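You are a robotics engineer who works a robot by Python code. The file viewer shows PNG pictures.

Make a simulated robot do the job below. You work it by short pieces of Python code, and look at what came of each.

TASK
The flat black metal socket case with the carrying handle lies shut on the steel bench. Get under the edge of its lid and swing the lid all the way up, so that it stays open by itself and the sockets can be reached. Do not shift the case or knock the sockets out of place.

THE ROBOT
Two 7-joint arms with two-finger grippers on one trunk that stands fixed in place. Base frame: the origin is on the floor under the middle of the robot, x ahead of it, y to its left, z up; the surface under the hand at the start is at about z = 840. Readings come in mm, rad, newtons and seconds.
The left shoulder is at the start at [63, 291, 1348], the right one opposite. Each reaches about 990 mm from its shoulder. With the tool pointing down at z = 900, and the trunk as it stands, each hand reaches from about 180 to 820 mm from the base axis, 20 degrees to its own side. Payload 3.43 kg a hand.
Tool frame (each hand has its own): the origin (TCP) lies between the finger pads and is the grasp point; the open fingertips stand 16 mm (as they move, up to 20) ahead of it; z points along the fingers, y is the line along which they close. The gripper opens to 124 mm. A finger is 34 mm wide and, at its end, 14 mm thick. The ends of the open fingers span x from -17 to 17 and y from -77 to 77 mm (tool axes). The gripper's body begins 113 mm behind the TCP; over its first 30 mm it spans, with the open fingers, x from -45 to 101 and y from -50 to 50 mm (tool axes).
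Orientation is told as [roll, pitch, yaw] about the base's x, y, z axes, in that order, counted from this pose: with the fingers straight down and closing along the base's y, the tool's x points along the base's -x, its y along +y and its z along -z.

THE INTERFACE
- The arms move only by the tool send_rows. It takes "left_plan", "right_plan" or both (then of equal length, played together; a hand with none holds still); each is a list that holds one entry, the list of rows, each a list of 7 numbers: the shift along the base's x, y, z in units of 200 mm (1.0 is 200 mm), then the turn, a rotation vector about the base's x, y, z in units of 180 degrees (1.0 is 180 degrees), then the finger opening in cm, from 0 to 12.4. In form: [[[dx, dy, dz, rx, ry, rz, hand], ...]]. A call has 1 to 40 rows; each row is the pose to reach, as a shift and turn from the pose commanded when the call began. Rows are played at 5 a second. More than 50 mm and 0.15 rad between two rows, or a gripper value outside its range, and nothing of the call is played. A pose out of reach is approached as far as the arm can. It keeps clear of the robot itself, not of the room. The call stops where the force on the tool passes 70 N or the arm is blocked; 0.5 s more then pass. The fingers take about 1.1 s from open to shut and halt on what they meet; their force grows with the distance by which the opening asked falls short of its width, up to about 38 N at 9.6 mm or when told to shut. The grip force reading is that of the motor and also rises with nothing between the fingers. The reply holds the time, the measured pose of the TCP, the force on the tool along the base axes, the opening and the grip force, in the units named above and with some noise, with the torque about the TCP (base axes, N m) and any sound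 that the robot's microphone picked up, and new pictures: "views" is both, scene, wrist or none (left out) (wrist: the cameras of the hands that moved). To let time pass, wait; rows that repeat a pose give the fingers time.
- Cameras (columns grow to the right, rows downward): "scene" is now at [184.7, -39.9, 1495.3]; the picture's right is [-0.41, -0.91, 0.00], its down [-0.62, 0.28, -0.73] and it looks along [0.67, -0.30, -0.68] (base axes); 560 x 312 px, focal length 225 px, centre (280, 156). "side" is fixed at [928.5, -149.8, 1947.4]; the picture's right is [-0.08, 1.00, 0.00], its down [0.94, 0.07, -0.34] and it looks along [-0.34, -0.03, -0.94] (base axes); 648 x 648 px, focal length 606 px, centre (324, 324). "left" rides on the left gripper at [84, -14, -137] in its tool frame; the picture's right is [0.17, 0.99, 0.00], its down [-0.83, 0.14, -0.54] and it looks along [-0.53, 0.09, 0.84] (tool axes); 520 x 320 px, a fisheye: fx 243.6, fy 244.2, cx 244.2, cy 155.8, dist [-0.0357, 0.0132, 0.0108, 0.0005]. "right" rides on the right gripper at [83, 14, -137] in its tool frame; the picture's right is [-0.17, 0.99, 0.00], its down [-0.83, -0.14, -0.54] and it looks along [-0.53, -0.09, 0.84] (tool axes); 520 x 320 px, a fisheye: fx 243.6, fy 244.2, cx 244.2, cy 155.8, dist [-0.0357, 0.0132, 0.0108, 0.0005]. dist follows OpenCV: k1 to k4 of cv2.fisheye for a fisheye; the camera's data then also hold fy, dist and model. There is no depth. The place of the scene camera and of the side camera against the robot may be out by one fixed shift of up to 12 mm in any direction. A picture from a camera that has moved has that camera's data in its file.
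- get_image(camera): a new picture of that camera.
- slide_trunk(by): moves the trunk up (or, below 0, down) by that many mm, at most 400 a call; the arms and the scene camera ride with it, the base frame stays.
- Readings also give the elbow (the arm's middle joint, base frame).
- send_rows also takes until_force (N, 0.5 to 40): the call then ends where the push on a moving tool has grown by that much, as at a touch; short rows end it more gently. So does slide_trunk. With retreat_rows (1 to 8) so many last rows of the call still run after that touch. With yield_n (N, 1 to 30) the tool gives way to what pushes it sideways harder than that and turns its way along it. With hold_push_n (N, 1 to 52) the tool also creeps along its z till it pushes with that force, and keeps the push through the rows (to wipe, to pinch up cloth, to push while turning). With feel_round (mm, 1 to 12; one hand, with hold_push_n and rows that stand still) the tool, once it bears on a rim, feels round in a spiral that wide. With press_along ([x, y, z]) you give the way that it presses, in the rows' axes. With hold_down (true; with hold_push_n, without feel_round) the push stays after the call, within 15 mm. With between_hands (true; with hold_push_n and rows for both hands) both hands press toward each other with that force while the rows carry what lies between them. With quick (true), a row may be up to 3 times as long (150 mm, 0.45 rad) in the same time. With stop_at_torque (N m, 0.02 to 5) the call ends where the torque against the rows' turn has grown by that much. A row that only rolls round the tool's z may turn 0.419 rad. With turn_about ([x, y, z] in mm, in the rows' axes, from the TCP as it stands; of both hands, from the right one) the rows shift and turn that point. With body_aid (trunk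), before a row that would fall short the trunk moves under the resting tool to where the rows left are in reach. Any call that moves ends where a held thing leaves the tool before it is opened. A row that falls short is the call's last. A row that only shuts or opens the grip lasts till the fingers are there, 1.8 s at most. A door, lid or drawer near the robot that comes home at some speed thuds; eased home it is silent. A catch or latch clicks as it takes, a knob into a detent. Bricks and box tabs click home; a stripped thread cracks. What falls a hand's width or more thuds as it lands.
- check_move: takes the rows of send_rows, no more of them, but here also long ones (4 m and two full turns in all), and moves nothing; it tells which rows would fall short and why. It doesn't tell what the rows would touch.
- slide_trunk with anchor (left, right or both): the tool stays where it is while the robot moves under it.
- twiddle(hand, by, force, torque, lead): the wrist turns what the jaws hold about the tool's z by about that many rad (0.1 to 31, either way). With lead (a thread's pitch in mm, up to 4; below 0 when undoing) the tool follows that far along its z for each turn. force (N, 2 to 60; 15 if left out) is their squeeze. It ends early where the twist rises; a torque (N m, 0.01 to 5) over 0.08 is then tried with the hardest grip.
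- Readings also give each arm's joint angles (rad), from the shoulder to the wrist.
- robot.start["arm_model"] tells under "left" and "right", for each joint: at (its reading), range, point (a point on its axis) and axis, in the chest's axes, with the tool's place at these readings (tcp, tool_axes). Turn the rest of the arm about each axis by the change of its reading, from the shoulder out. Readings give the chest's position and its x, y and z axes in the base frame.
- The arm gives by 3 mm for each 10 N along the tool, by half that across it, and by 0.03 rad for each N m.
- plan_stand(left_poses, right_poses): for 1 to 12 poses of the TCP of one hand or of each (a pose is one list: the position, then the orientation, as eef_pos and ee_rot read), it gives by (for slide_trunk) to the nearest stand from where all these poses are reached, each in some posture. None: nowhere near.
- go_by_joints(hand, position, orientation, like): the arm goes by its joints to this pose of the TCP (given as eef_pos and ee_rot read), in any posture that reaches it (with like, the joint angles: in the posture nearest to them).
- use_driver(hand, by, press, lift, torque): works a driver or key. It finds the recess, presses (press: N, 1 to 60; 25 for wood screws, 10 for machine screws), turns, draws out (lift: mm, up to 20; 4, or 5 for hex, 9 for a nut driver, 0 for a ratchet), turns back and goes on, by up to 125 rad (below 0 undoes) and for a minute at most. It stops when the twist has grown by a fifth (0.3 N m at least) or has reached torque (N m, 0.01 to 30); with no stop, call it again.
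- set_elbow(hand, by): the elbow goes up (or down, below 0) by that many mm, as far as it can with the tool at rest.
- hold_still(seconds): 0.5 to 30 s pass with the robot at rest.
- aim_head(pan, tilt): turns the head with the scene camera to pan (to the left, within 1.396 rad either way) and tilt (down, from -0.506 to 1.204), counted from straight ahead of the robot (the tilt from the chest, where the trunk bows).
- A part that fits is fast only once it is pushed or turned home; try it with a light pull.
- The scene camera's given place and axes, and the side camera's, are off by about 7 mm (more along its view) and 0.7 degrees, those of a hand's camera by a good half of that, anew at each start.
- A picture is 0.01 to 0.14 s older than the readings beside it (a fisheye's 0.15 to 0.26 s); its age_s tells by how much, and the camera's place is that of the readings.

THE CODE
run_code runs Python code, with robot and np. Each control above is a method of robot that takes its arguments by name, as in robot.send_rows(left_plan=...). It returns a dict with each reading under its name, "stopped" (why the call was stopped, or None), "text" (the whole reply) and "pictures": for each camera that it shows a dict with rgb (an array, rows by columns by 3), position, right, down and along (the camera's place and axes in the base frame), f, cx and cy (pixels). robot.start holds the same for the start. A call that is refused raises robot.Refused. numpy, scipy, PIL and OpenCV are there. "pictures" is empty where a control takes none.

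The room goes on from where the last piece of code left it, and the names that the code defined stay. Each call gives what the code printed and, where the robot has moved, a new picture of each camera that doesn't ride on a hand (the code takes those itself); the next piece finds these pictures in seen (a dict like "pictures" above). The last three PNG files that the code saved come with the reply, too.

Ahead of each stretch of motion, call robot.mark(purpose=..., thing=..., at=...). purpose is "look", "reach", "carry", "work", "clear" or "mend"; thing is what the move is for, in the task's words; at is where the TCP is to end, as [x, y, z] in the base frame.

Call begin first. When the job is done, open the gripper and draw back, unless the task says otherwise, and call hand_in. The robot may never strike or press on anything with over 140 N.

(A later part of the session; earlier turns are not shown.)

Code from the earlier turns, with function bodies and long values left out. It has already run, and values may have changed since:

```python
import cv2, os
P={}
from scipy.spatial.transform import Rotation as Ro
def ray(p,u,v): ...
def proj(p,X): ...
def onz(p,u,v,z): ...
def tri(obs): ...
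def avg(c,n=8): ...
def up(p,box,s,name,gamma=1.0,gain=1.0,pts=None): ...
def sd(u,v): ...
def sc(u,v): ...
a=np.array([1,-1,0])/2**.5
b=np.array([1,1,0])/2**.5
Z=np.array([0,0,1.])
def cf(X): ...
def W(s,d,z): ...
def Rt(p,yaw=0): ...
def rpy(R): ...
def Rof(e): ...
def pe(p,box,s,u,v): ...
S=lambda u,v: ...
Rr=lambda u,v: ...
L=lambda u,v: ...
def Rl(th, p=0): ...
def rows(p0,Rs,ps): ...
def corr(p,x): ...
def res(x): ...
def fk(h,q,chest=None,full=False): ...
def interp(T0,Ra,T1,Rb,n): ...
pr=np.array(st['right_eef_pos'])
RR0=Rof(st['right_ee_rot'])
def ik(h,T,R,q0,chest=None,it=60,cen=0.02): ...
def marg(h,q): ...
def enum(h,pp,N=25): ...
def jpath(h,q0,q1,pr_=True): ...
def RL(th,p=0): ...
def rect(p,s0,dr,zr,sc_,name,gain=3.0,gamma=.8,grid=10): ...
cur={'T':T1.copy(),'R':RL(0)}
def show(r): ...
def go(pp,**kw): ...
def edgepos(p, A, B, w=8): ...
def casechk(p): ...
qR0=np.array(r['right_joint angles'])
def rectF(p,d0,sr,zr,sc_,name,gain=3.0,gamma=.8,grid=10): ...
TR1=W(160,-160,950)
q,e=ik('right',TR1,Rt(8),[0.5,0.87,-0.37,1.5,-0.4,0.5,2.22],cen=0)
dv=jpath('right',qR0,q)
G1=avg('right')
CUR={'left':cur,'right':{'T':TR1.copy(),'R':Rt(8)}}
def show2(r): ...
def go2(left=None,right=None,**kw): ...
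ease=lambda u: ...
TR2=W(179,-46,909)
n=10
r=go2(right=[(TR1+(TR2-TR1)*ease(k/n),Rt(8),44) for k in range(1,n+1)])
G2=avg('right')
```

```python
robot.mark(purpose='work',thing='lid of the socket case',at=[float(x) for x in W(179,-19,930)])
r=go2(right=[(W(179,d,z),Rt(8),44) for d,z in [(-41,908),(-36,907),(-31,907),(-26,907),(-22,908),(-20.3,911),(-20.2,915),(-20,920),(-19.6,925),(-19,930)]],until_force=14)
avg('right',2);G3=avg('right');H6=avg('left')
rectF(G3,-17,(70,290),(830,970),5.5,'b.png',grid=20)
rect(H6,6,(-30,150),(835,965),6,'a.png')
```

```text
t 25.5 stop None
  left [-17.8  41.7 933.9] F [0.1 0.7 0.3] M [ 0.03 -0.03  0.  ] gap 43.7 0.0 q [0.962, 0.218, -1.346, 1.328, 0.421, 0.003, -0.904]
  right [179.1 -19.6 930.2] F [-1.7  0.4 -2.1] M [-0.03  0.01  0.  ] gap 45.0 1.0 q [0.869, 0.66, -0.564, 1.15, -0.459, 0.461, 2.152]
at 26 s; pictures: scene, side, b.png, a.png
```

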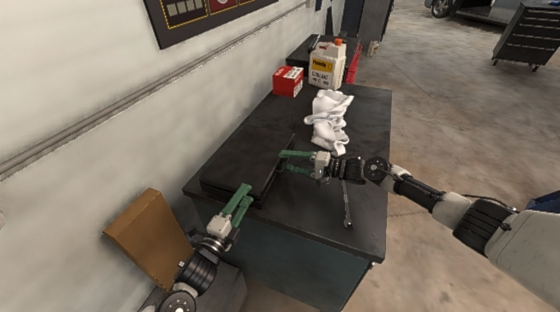

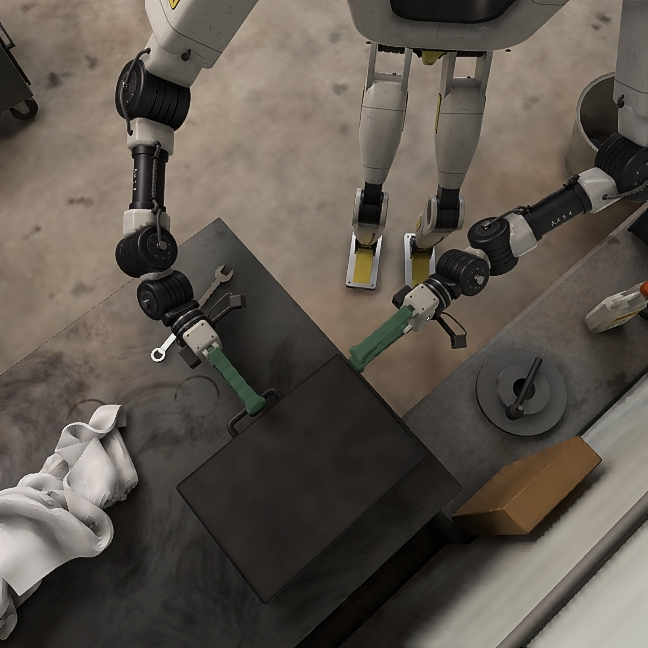

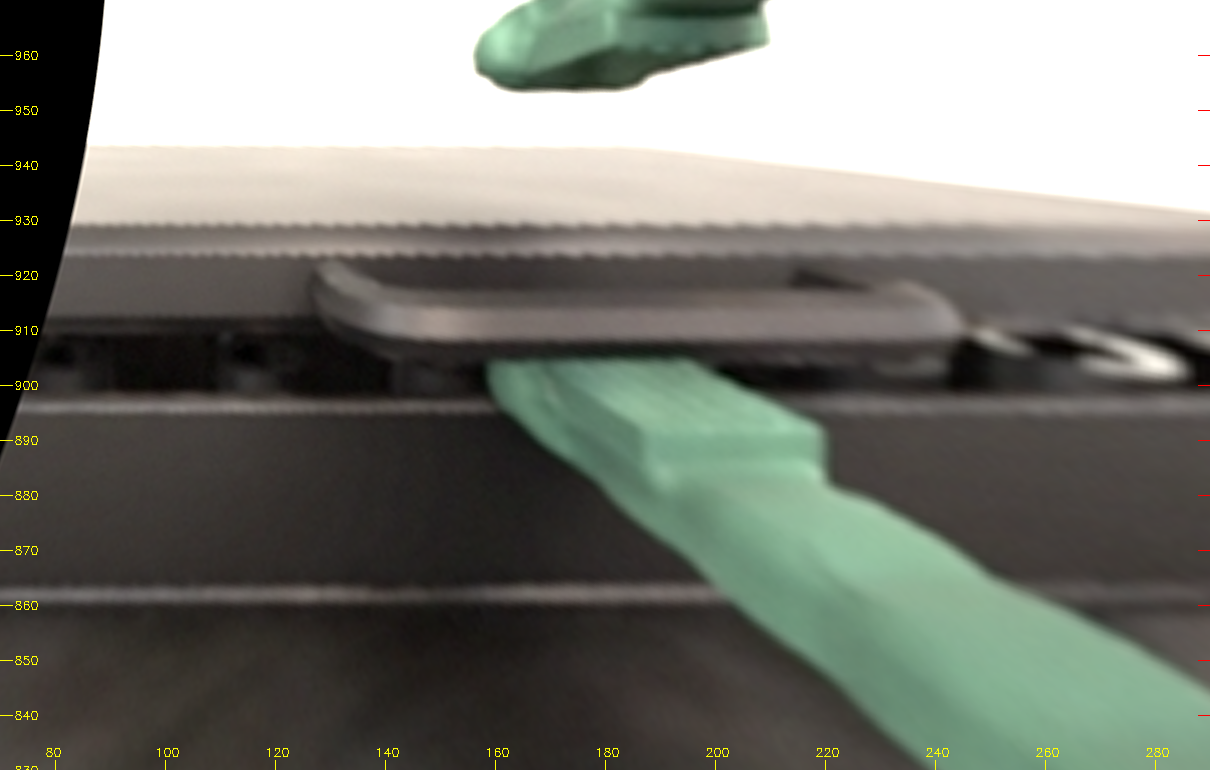

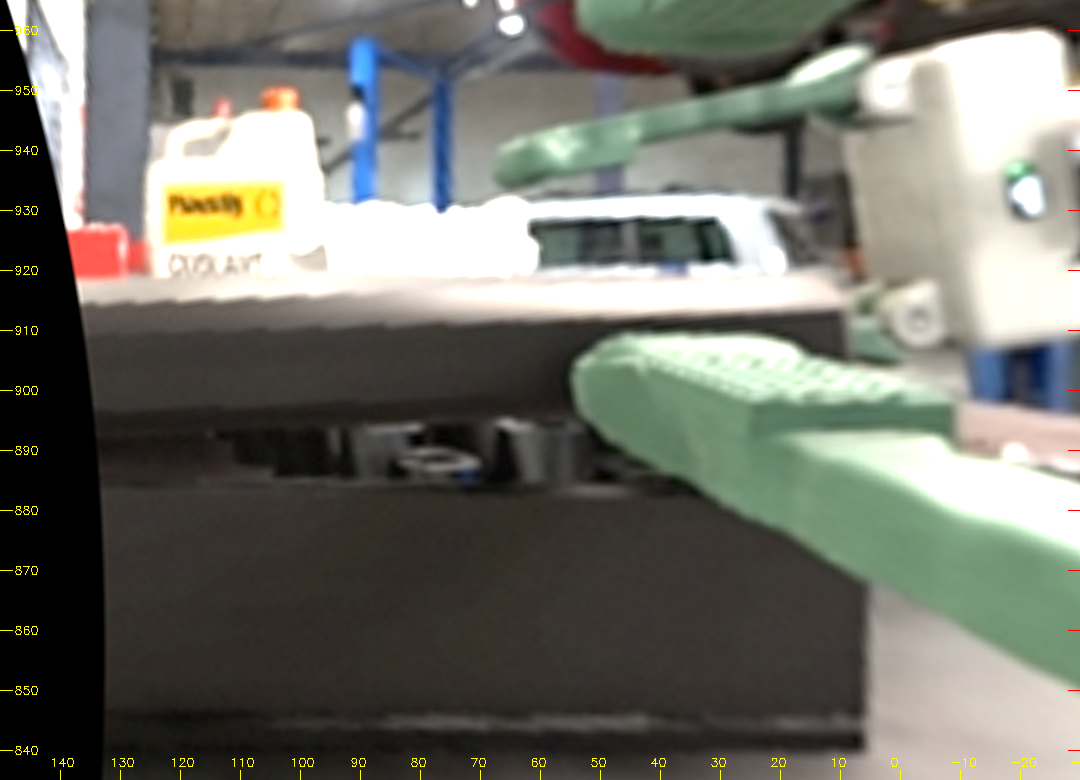

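```python
HD,HZ=236.,887.
def lidpt(s,d,z,th): return W(s,HD,HZ)+Ro.from_rotvec(-a*np.radians(th)).as_matrix()@((d-HD)*b+(z-HZ)*Z)
offR=CUR['right']['T']-lidpt(179,-17,897,2.5)
n=9;Lp=[];Rp=[];TL0=cur['T'].copy();TL1=lidpt(-19,42,896,18)
for k in range(1,n+1):
    u=ease(k/n);th=2.5+15.5*u
    Rp.append((lidpt(179,-17,897,th)+offR,Rt(8),44));Lp.append((TL0+(TL1-TL0)*u,RL(18*u),44))
robot.mark(purpose='work',thing='lid of the socket case',at=[float(x) for x in Rp[-1][0]])
r=go2(left=Lp,right=Rp)
avg('right',2);G4=avg('right');H7=avg('left');SC7=avg('scene')
rectF(G4,0,(70,380),(830,1020),4,'b.png',grid=20)
rect(H7,6,(-30,170),(835,1005),6,'a.png')
up(SC7,(170,100,330,230),7,'c.png',0.8,2.8)
```

```text
t 27.8 stop None
  left [-19.7  54.6 956.1] F [ 0.5 -0.6 -0.6] M [0.   0.   0.01] gap 43.7 0.0 q [0.935, 0.241, -1.236, 1.401, 0.323, -0.028, -0.646]
  right [179.3  -4.  996.7] F [ 0.8 -0.4 -1.3] M [-0.03 -0.06  0.03] gap 44.3 1.1 q [0.885, 0.698, -0.499, 1.319, -0.508, 0.323, 2.244]
at 28 s; pictures: scene, side, b.png, a.png, c.png
```

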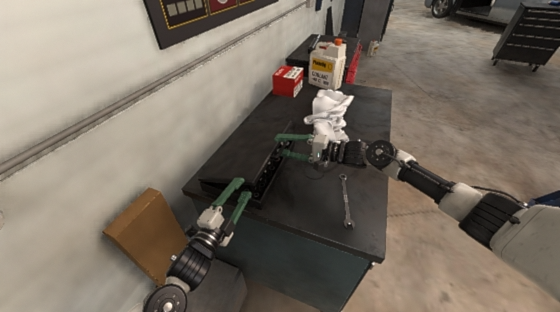

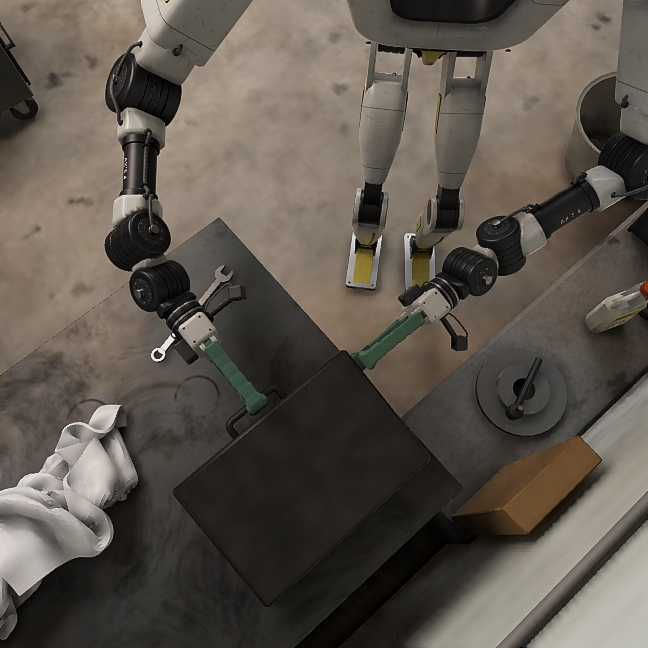

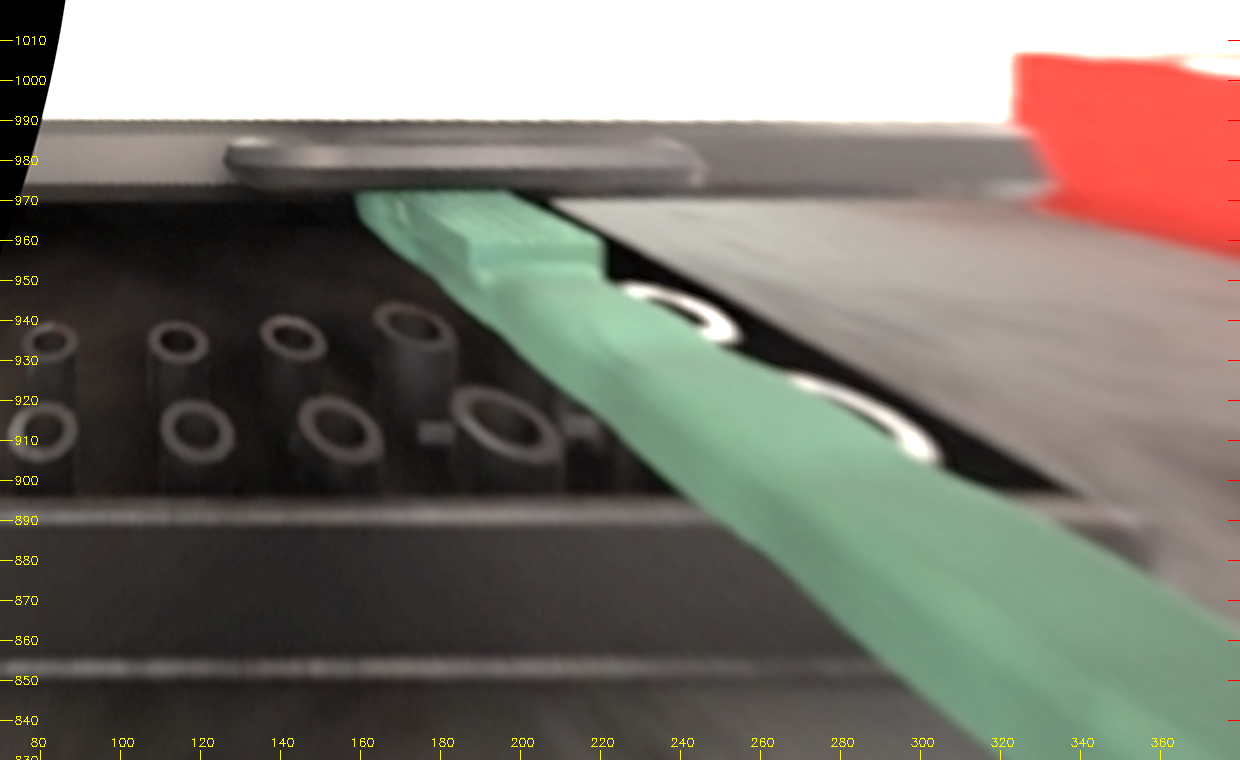

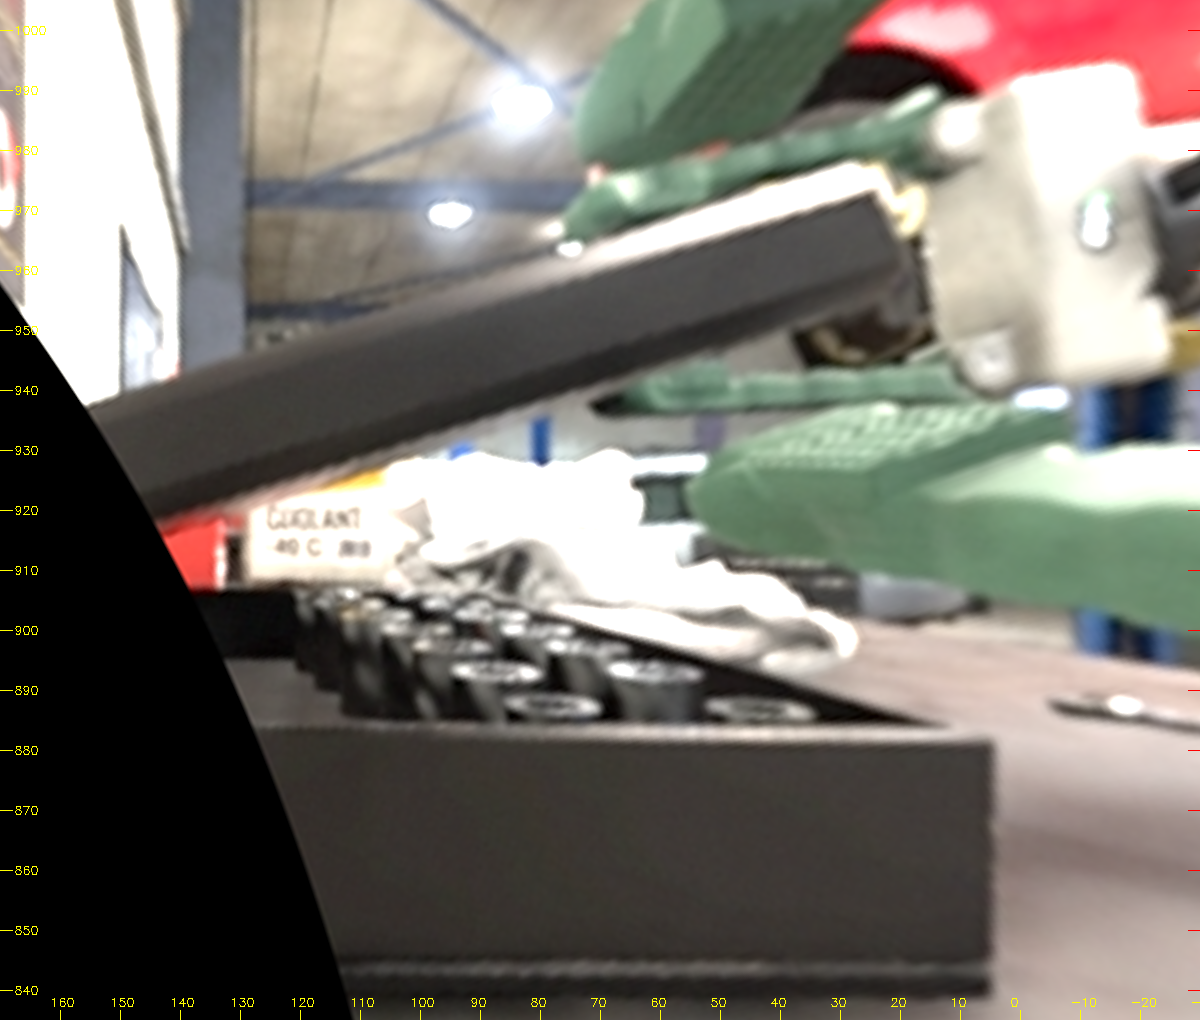

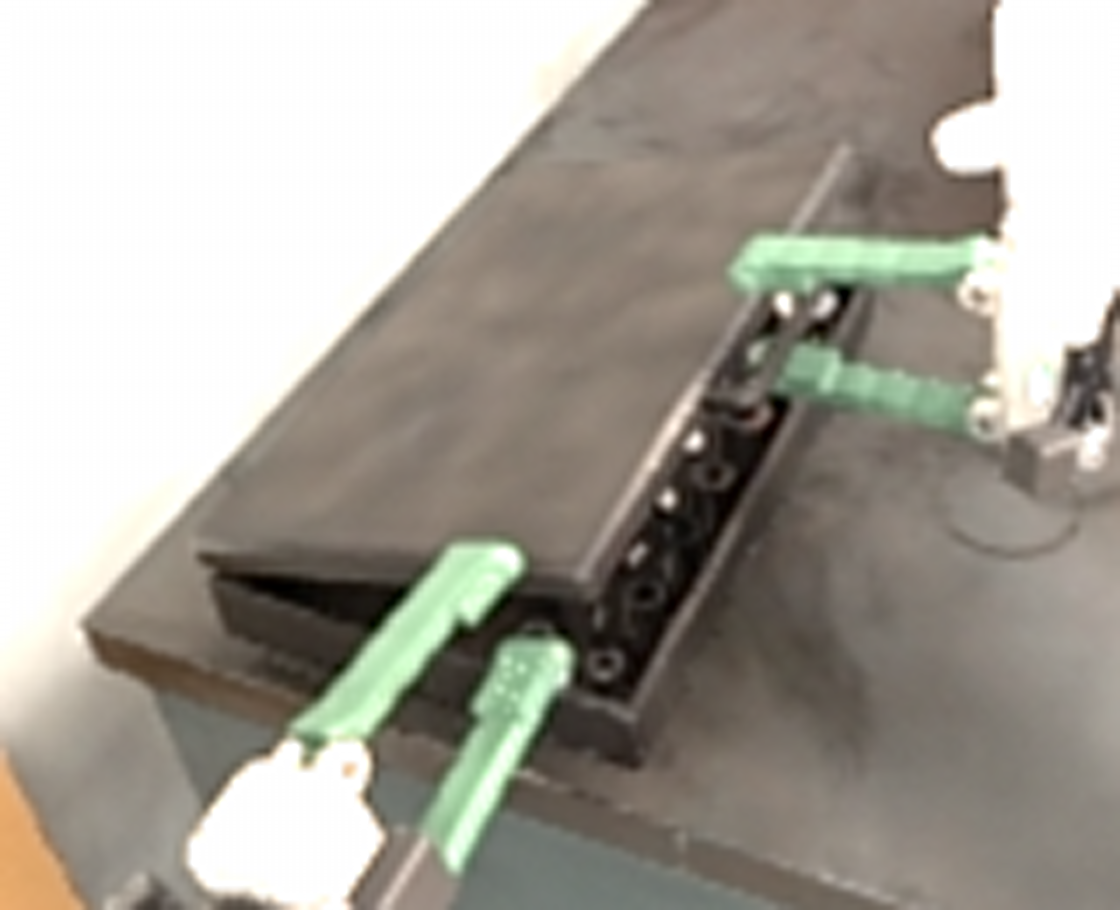

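```python
HD,HZ=239.,883.
TLs=cur['T'].copy()
def Lat(th,s=14):
    v=TLs-W(0,HD,HZ);v=v-a*(v@a)
    return W(s,HD,HZ)+Ro.from_rotvec(-a*np.radians(th-18)).as_matrix()@v
robot.mark(purpose='reach',thing='edge of the socket case lid',at=[float(x) for x in Lat(21)])
pp=[(Lat(18,-19+33*ease(k/6)),RL(18),44) for k in range(1,7)]+[(Lat(t),RL(t),38) for t in (18.6,19.4,20.2,21)]
r=go2(left=pp,until_force=12)
avg('right',2);G5=avg('right');H8=avg('left')
rectF(G5,0,(70,380),(830,1040),4,'b.png',grid=20)
rect(H8,6,(-30,170),(835,1015),6,'a.png')
```

```text
t 30.5 stop None
  left [ 14.6  57.6 965.2] F [-0.6 -0.4 -0.6] M [-0.02 -0.01  0.01] gap 37.6 0.1 q [0.974, 0.168, -1.201, 1.307, 0.279, -0.012, -0.59]
  right [179.4  -3.9 996.3] F [-0.2  1.3 -1.9] M [ 0.   -0.01  0.  ] gap 44.3 0.8 q [0.887, 0.696, -0.499, 1.318, -0.508, 0.325, 2.243]
at 31 s; pictures: scene, side, b.png, a.png
```

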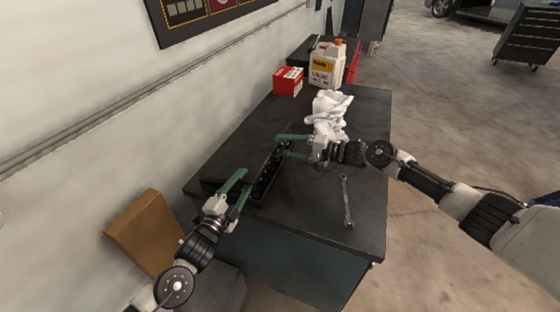

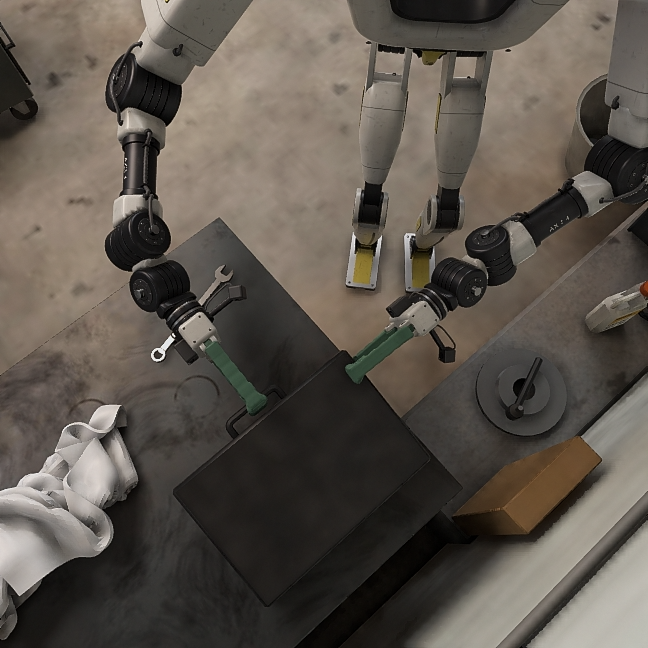

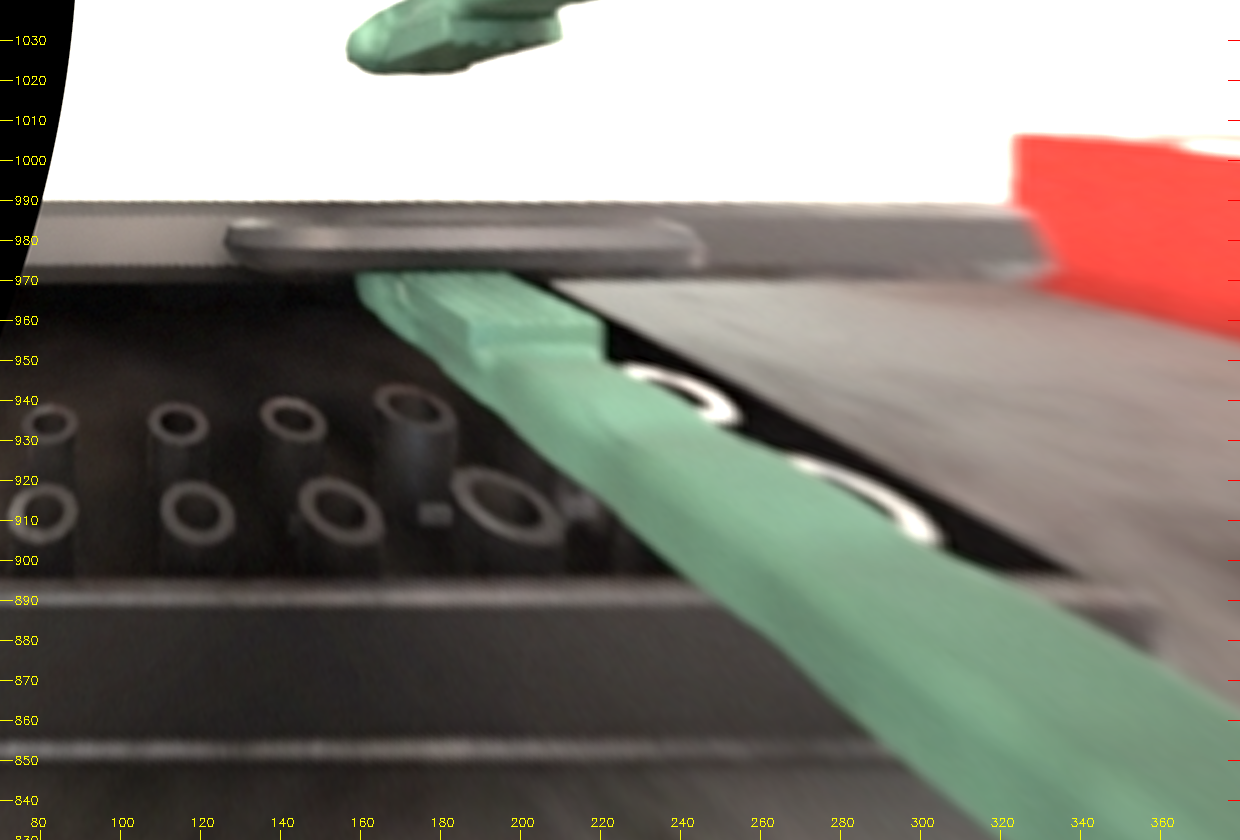

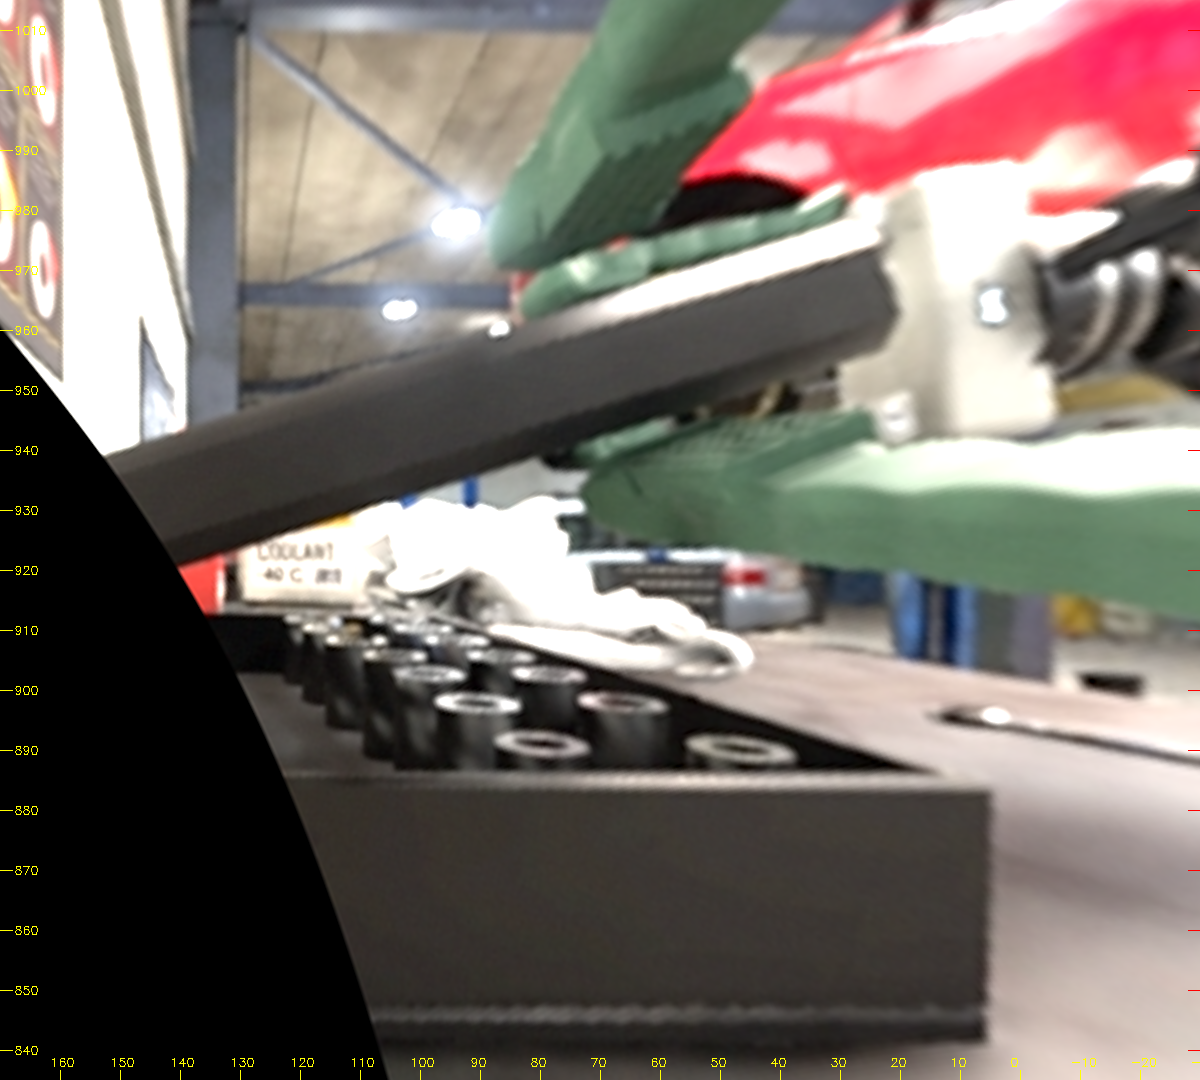

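```python
ths=[22,23.2,24.5,26,27.7,30,33,36.5,40.5,44.5,48.5,52.5,56.5,60.5,64.5,68.5,72.5,76,79,81.5,83,84]
bk=[0,0,4,14,28,45,63,81,98,112,121,125]+[125]*10
TRs=CUR['right']['T'].copy()
robot.mark(purpose='work',thing='lid of the socket case',at=[float(x) for x in Lat(84)])
r=go2(left=[(Lat(t),RL(t),38) for t in ths],right=[(TRs-b*x,Rt(8),44) for x in bk])
print([l for l in r['text'].split('\n') if 'sound' in l.lower() or 'heard' in l.lower()])
avg('left',2);H9=avg('left');SC9=avg('scene')
rect(H9,7,(130,320),(960,1160),5,'a.png')
up(SC9,(150,50,330,230),6,'c.png',0.8,2.5)
```

```text
t 35.2 stop None
  left [  14.5  230.7 1081.2] F [ 0.4 -0.6  0.5] M [-0.    0.03  0.03] gap 38.0 0.9 q [1.075, 0.251, -0.717, 1.306, -0.244, 0.003, 0.508]
  right [ 178.5 -129.7  995.4] F [0.8 0.5 0.5] M [ 0.03 -0.03  0.02] gap 44.3 0.0 q [0.599, 0.913, -0.342, 1.497, -0.447, 0.461, 2.316]
[]
at 35 s; pictures: scene, side, a.png, c.png
```

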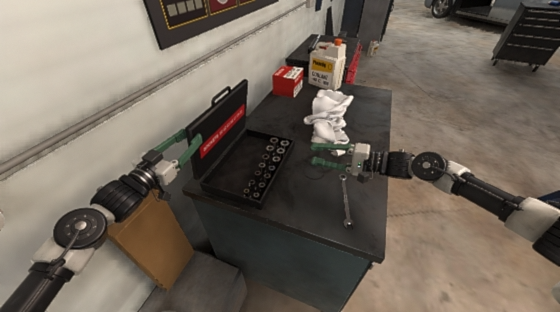

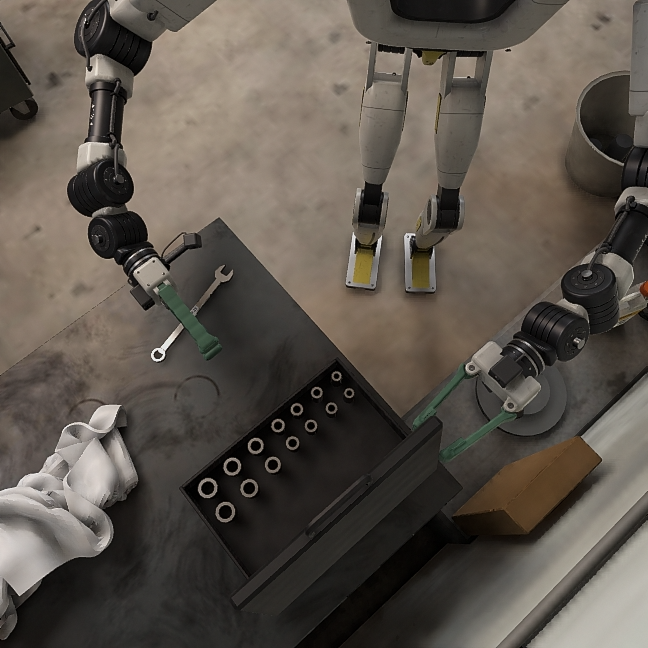

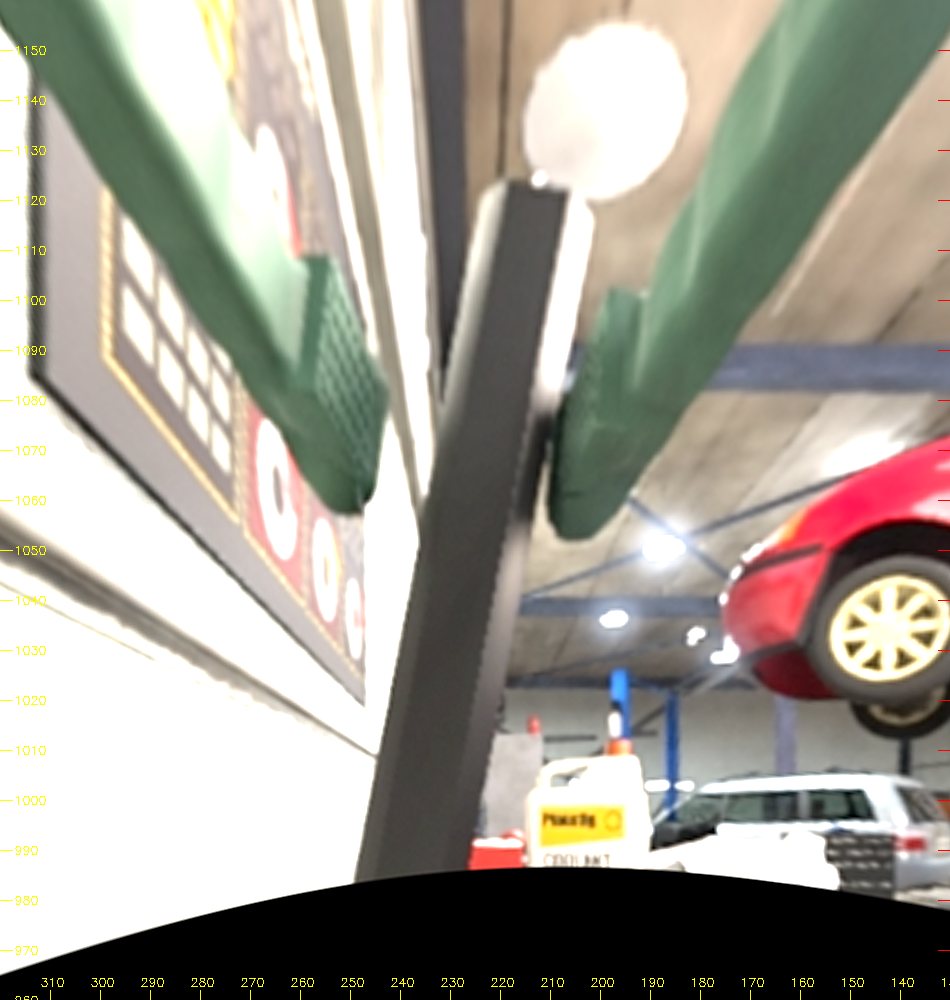

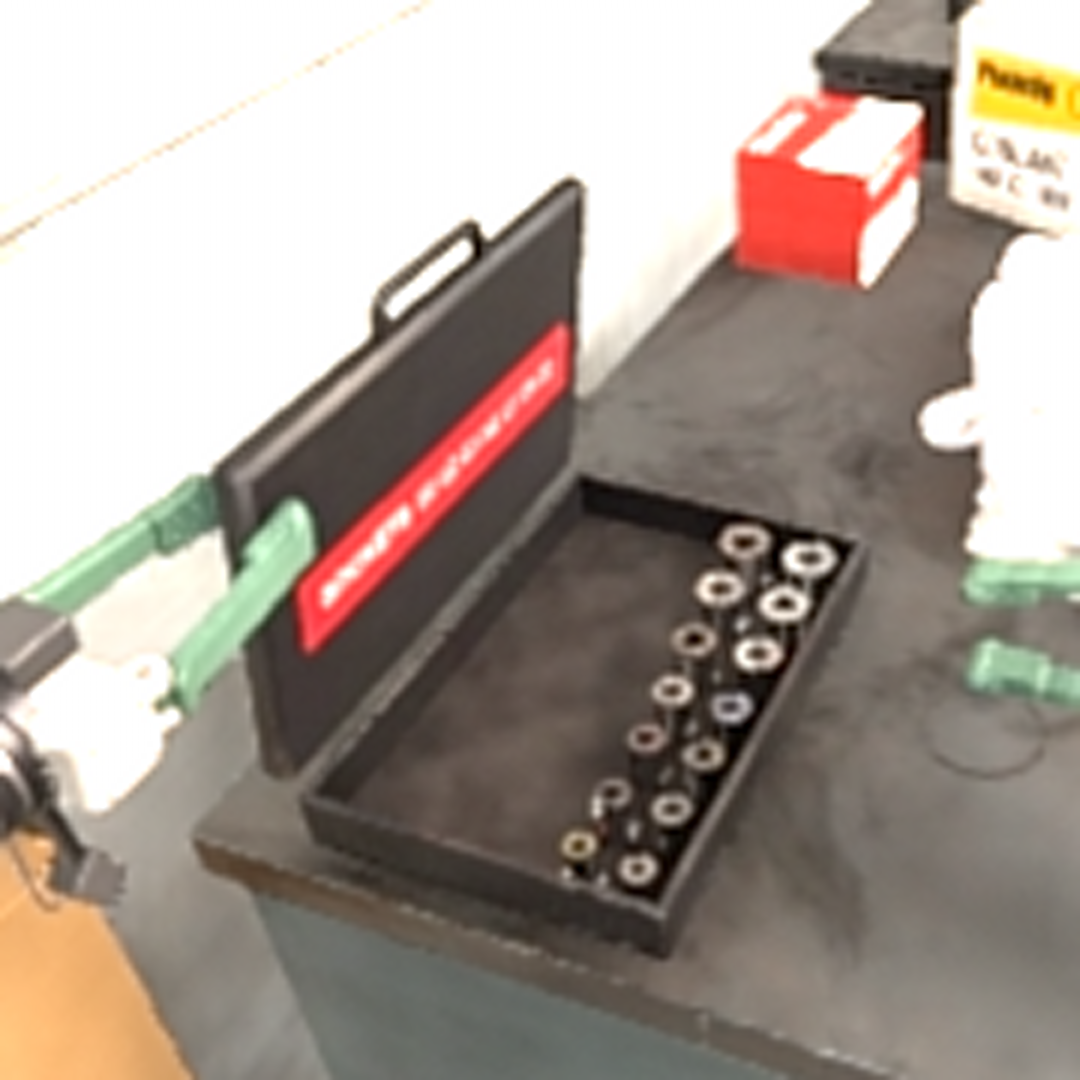

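```python
S9=avg('side')
HD,HZ=245.,888.
TL84=cur['T'].copy()
def Lat(th,s=14):
    v=TL84-W(0,HD,HZ);v=v-a*(v@a)
    return W(s,HD,HZ)+Ro.from_rotvec(-a*np.radians(th-84)).as_matrix()@v
ths=[85,86.3,87.6,88.9,90.1,91.2,92.1,92.8]+list(np.arange(93.5,101.1,0.5))
robot.mark(purpose='work',thing='lid of the socket case',at=[float(x) for x in Lat(ths[-1])])
r=go2(left=[(Lat(t),RL(t),38) for t in ths],until_force=3)
avg('left',2);H10=avg('left')
rect(H10,7,(190,380),(960,1160),5,'a.png')
```

```text
t 40.3 stop None
  left [  13.9  286.2 1077.1] F [ 0.3 -1.3  0. ] M [ 0.01 -0.03 -0.02] gap 38.0 0.2 q [1.127, 0.227, -0.602, 1.127, -0.365, 0.11, 0.733]
  right [ 178.5 -129.5  995.4] F [-0.2  0.8  0.7] M [-0.04  0.01  0.01] gap 44.3 0.0 q [0.599, 0.913, -0.342, 1.497, -0.449, 0.461, 2.316]
at 40 s; pictures: scene, side, a.png
```

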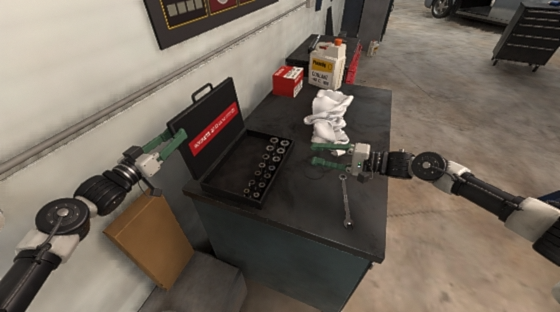

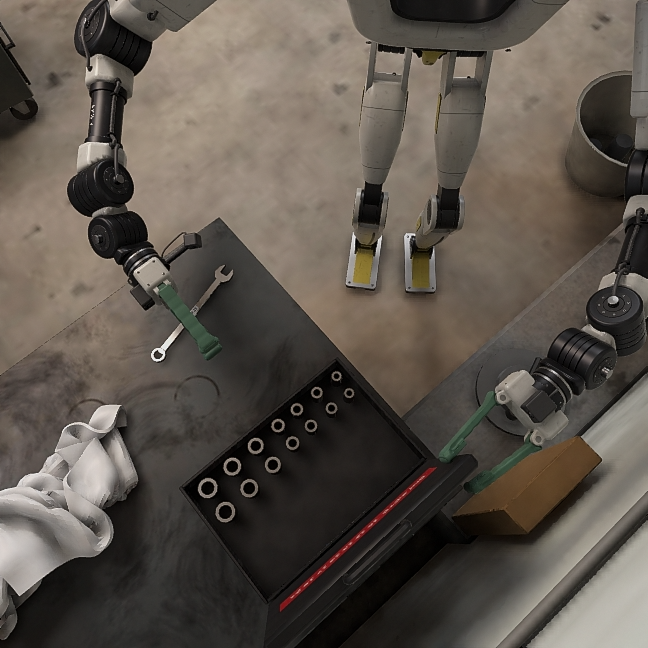

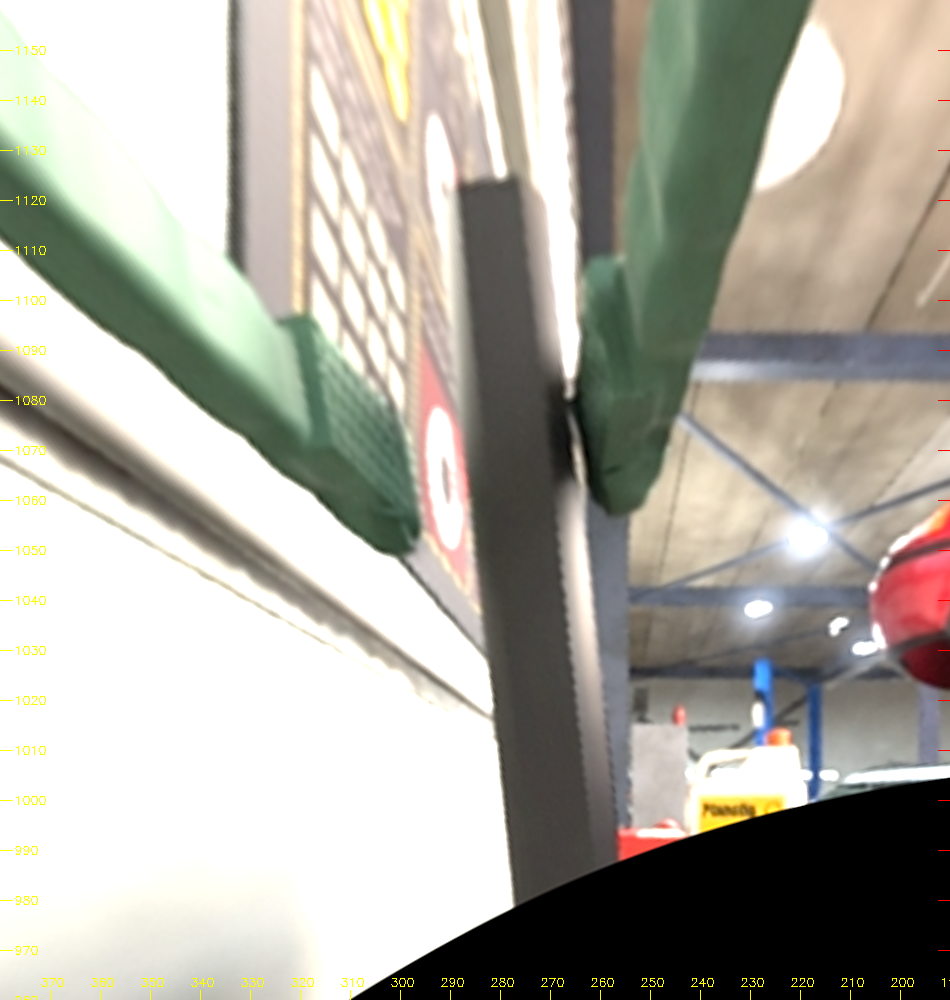

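```python
ths=list(np.arange(101.5,116.1,0.5))
robot.mark(purpose='work',thing='lid of the socket case',at=[float(x) for x in Lat(ths[-1])])
r=go2(left=[(Lat(t),RL(t),38) for t in ths],until_force=2.5)
print(r['text'][-300:])
avg('left',2);H11=avg('left')
rect(H11,7,(220,410),(950,1150),5,'a.png')
```

```text
t 46.6 stop None
  left [  14.6  334.6 1058.9] F [-0.9 -0.8  0. ] M [ 0.03 -0.   -0.01] gap 37.8 0.2 q [1.215, 0.192, -0.529, 0.857, -0.475, 0.26, 0.892]
  right [ 178.4 -129.6  995.5] F [0.5 0.2 0.7] M [-0.01  0.01 -0.01] gap 44.3 0.1 q [0.599, 0.913, -0.342, 1.497, -0.449, 0.461, 2.316]
1, 2.316]
right_elbow: [143.8, -589.9, 1119.7]
left joints allow a turn about the tool's z of: [5.411, -2.618]
trunk travel left (down, up): [-500.0, 91.0]
chest position: [43.1, 0.6, 1356.2]
chest axes: [[0.9227, 0.0, -0.3855], [0.0, 1.0, 0.0], [0.3855, 0.0, 0.9227]]
head pan, tilt: [-0.421, 0.747]
at 47 s; pictures: scene, side, a.png
```

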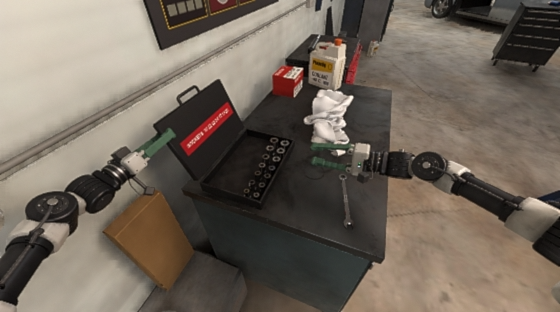

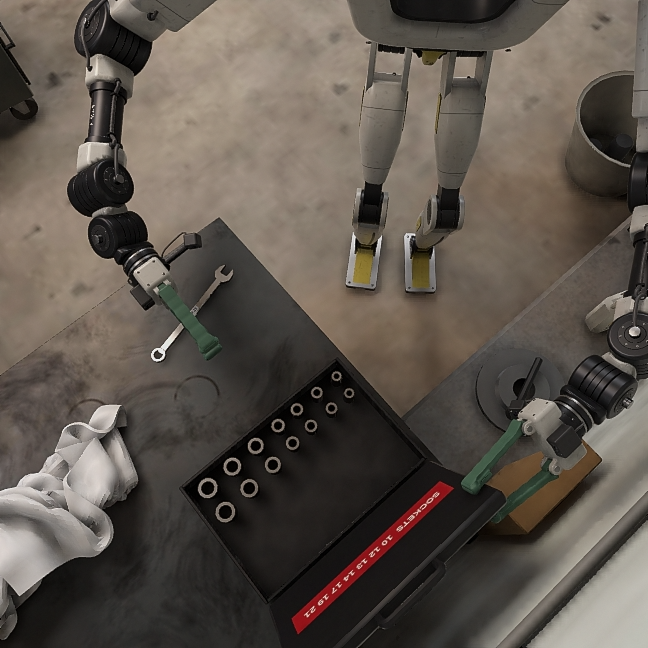

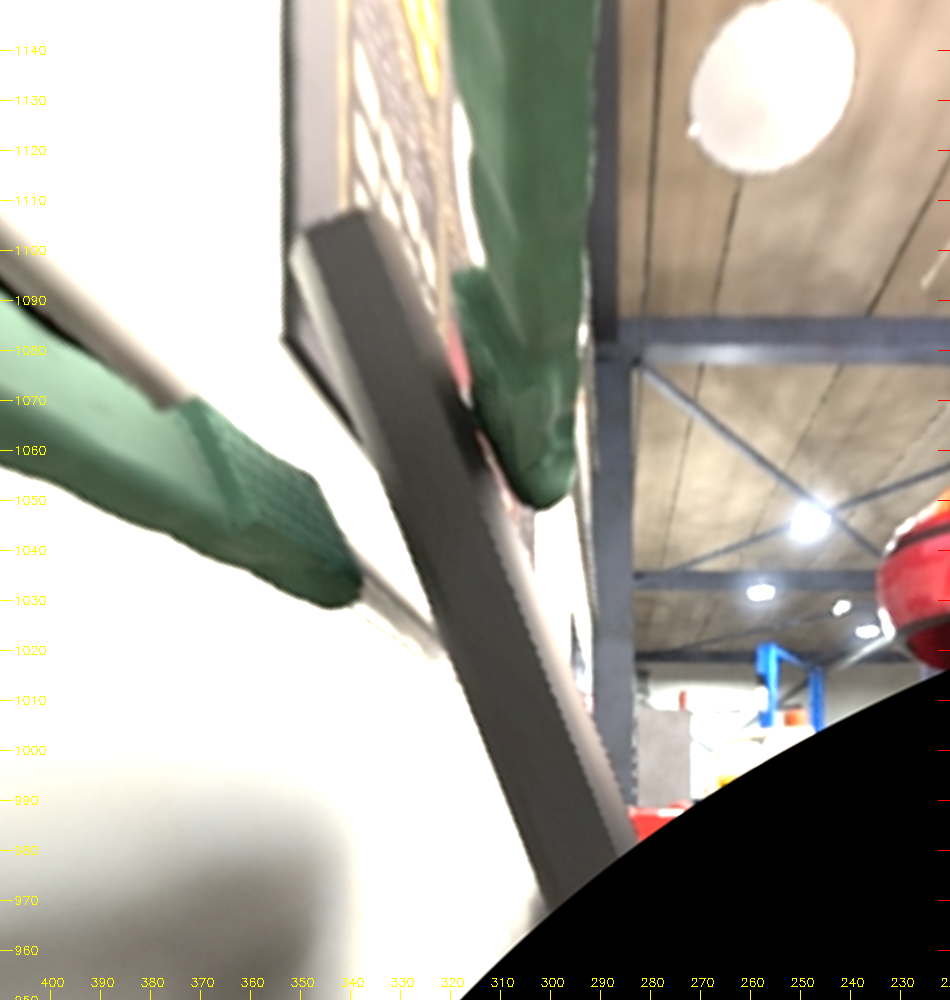

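```python
def rp(H,dr1,zr1,u,v,sc_=5,s0=7):
    uv=proj(H,W(s0,dr1-u/sc_,zr1-v/sc_))[0];return (H,uv[0],uv[1])
X,e=tri([rp(H9,320,1160,28,376),rp(H11,410,1150,281,340)]);print('poster corner',cf(X),e)
X,e=tri([(P['scene'],161,49),rp(H9,320,1160,28,376),rp(H11,410,1150,281,340),(G1,920/2.5,155/2.5)]);print('poster corner',cf(X),e)
S11=avg('side')
def shift(A,B,box):
    f=lambda p:np.ascontiguousarray(p['rgb'][box[1]:box[3],box[0]:box[2]].mean(2).astype(np.float32))
    M=np.eye(2,3,dtype=np.float32);cv2.findTransformECC(f(A),f(B),M,cv2.MOTION_TRANSLATION);return np.round(M[:,2]*1.85,2)
print(shift(S9,S11,(195,455,265,500)),shift(S9,S11,(305,368,358,415)))
T,R,pts,ax=fk('left',r['left_joint angles'],full=True);print([cf(p) for p in pts[3:]])
print(robot.check_move(left_plan=[rows(cur['T'],cur['R'],[(Lat(t),RL(t),38) for t in (120,125,130,135,140,145)])])['text'])
up(H11,(0,0,520,320),2,'a.png',0.8,1.2)
up(S11,(150,330,648,648),2.4,'b.png',0.6,1.2)
```

```text
poster corner [ 237.8  474.8 1243.7] [0.6, 0.6]
poster corner [ 237.2  468.3 1241.7] [10.3, 4.9, 5.8, 7.8]
[0.02 0.01] [0.01 0.04]
[array([-537.2,  175. , 1107.3]), array([-308.7,  327.9, 1075.6]), array([-231.1,  336.4, 1057. ]), array([-176.1,  336.2, 1057. ])]
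left hand would fall short: row 5, 6 (row 5: the arm is stretched; short by 10.0 mm and 0.052 rad; the last pose is in reach with the trunk moved by -150.0 mm; with body_aid the robot looks for a place from which the rows are in reach)
at 47 s; pictures: scene, side, a.png, b.png
```

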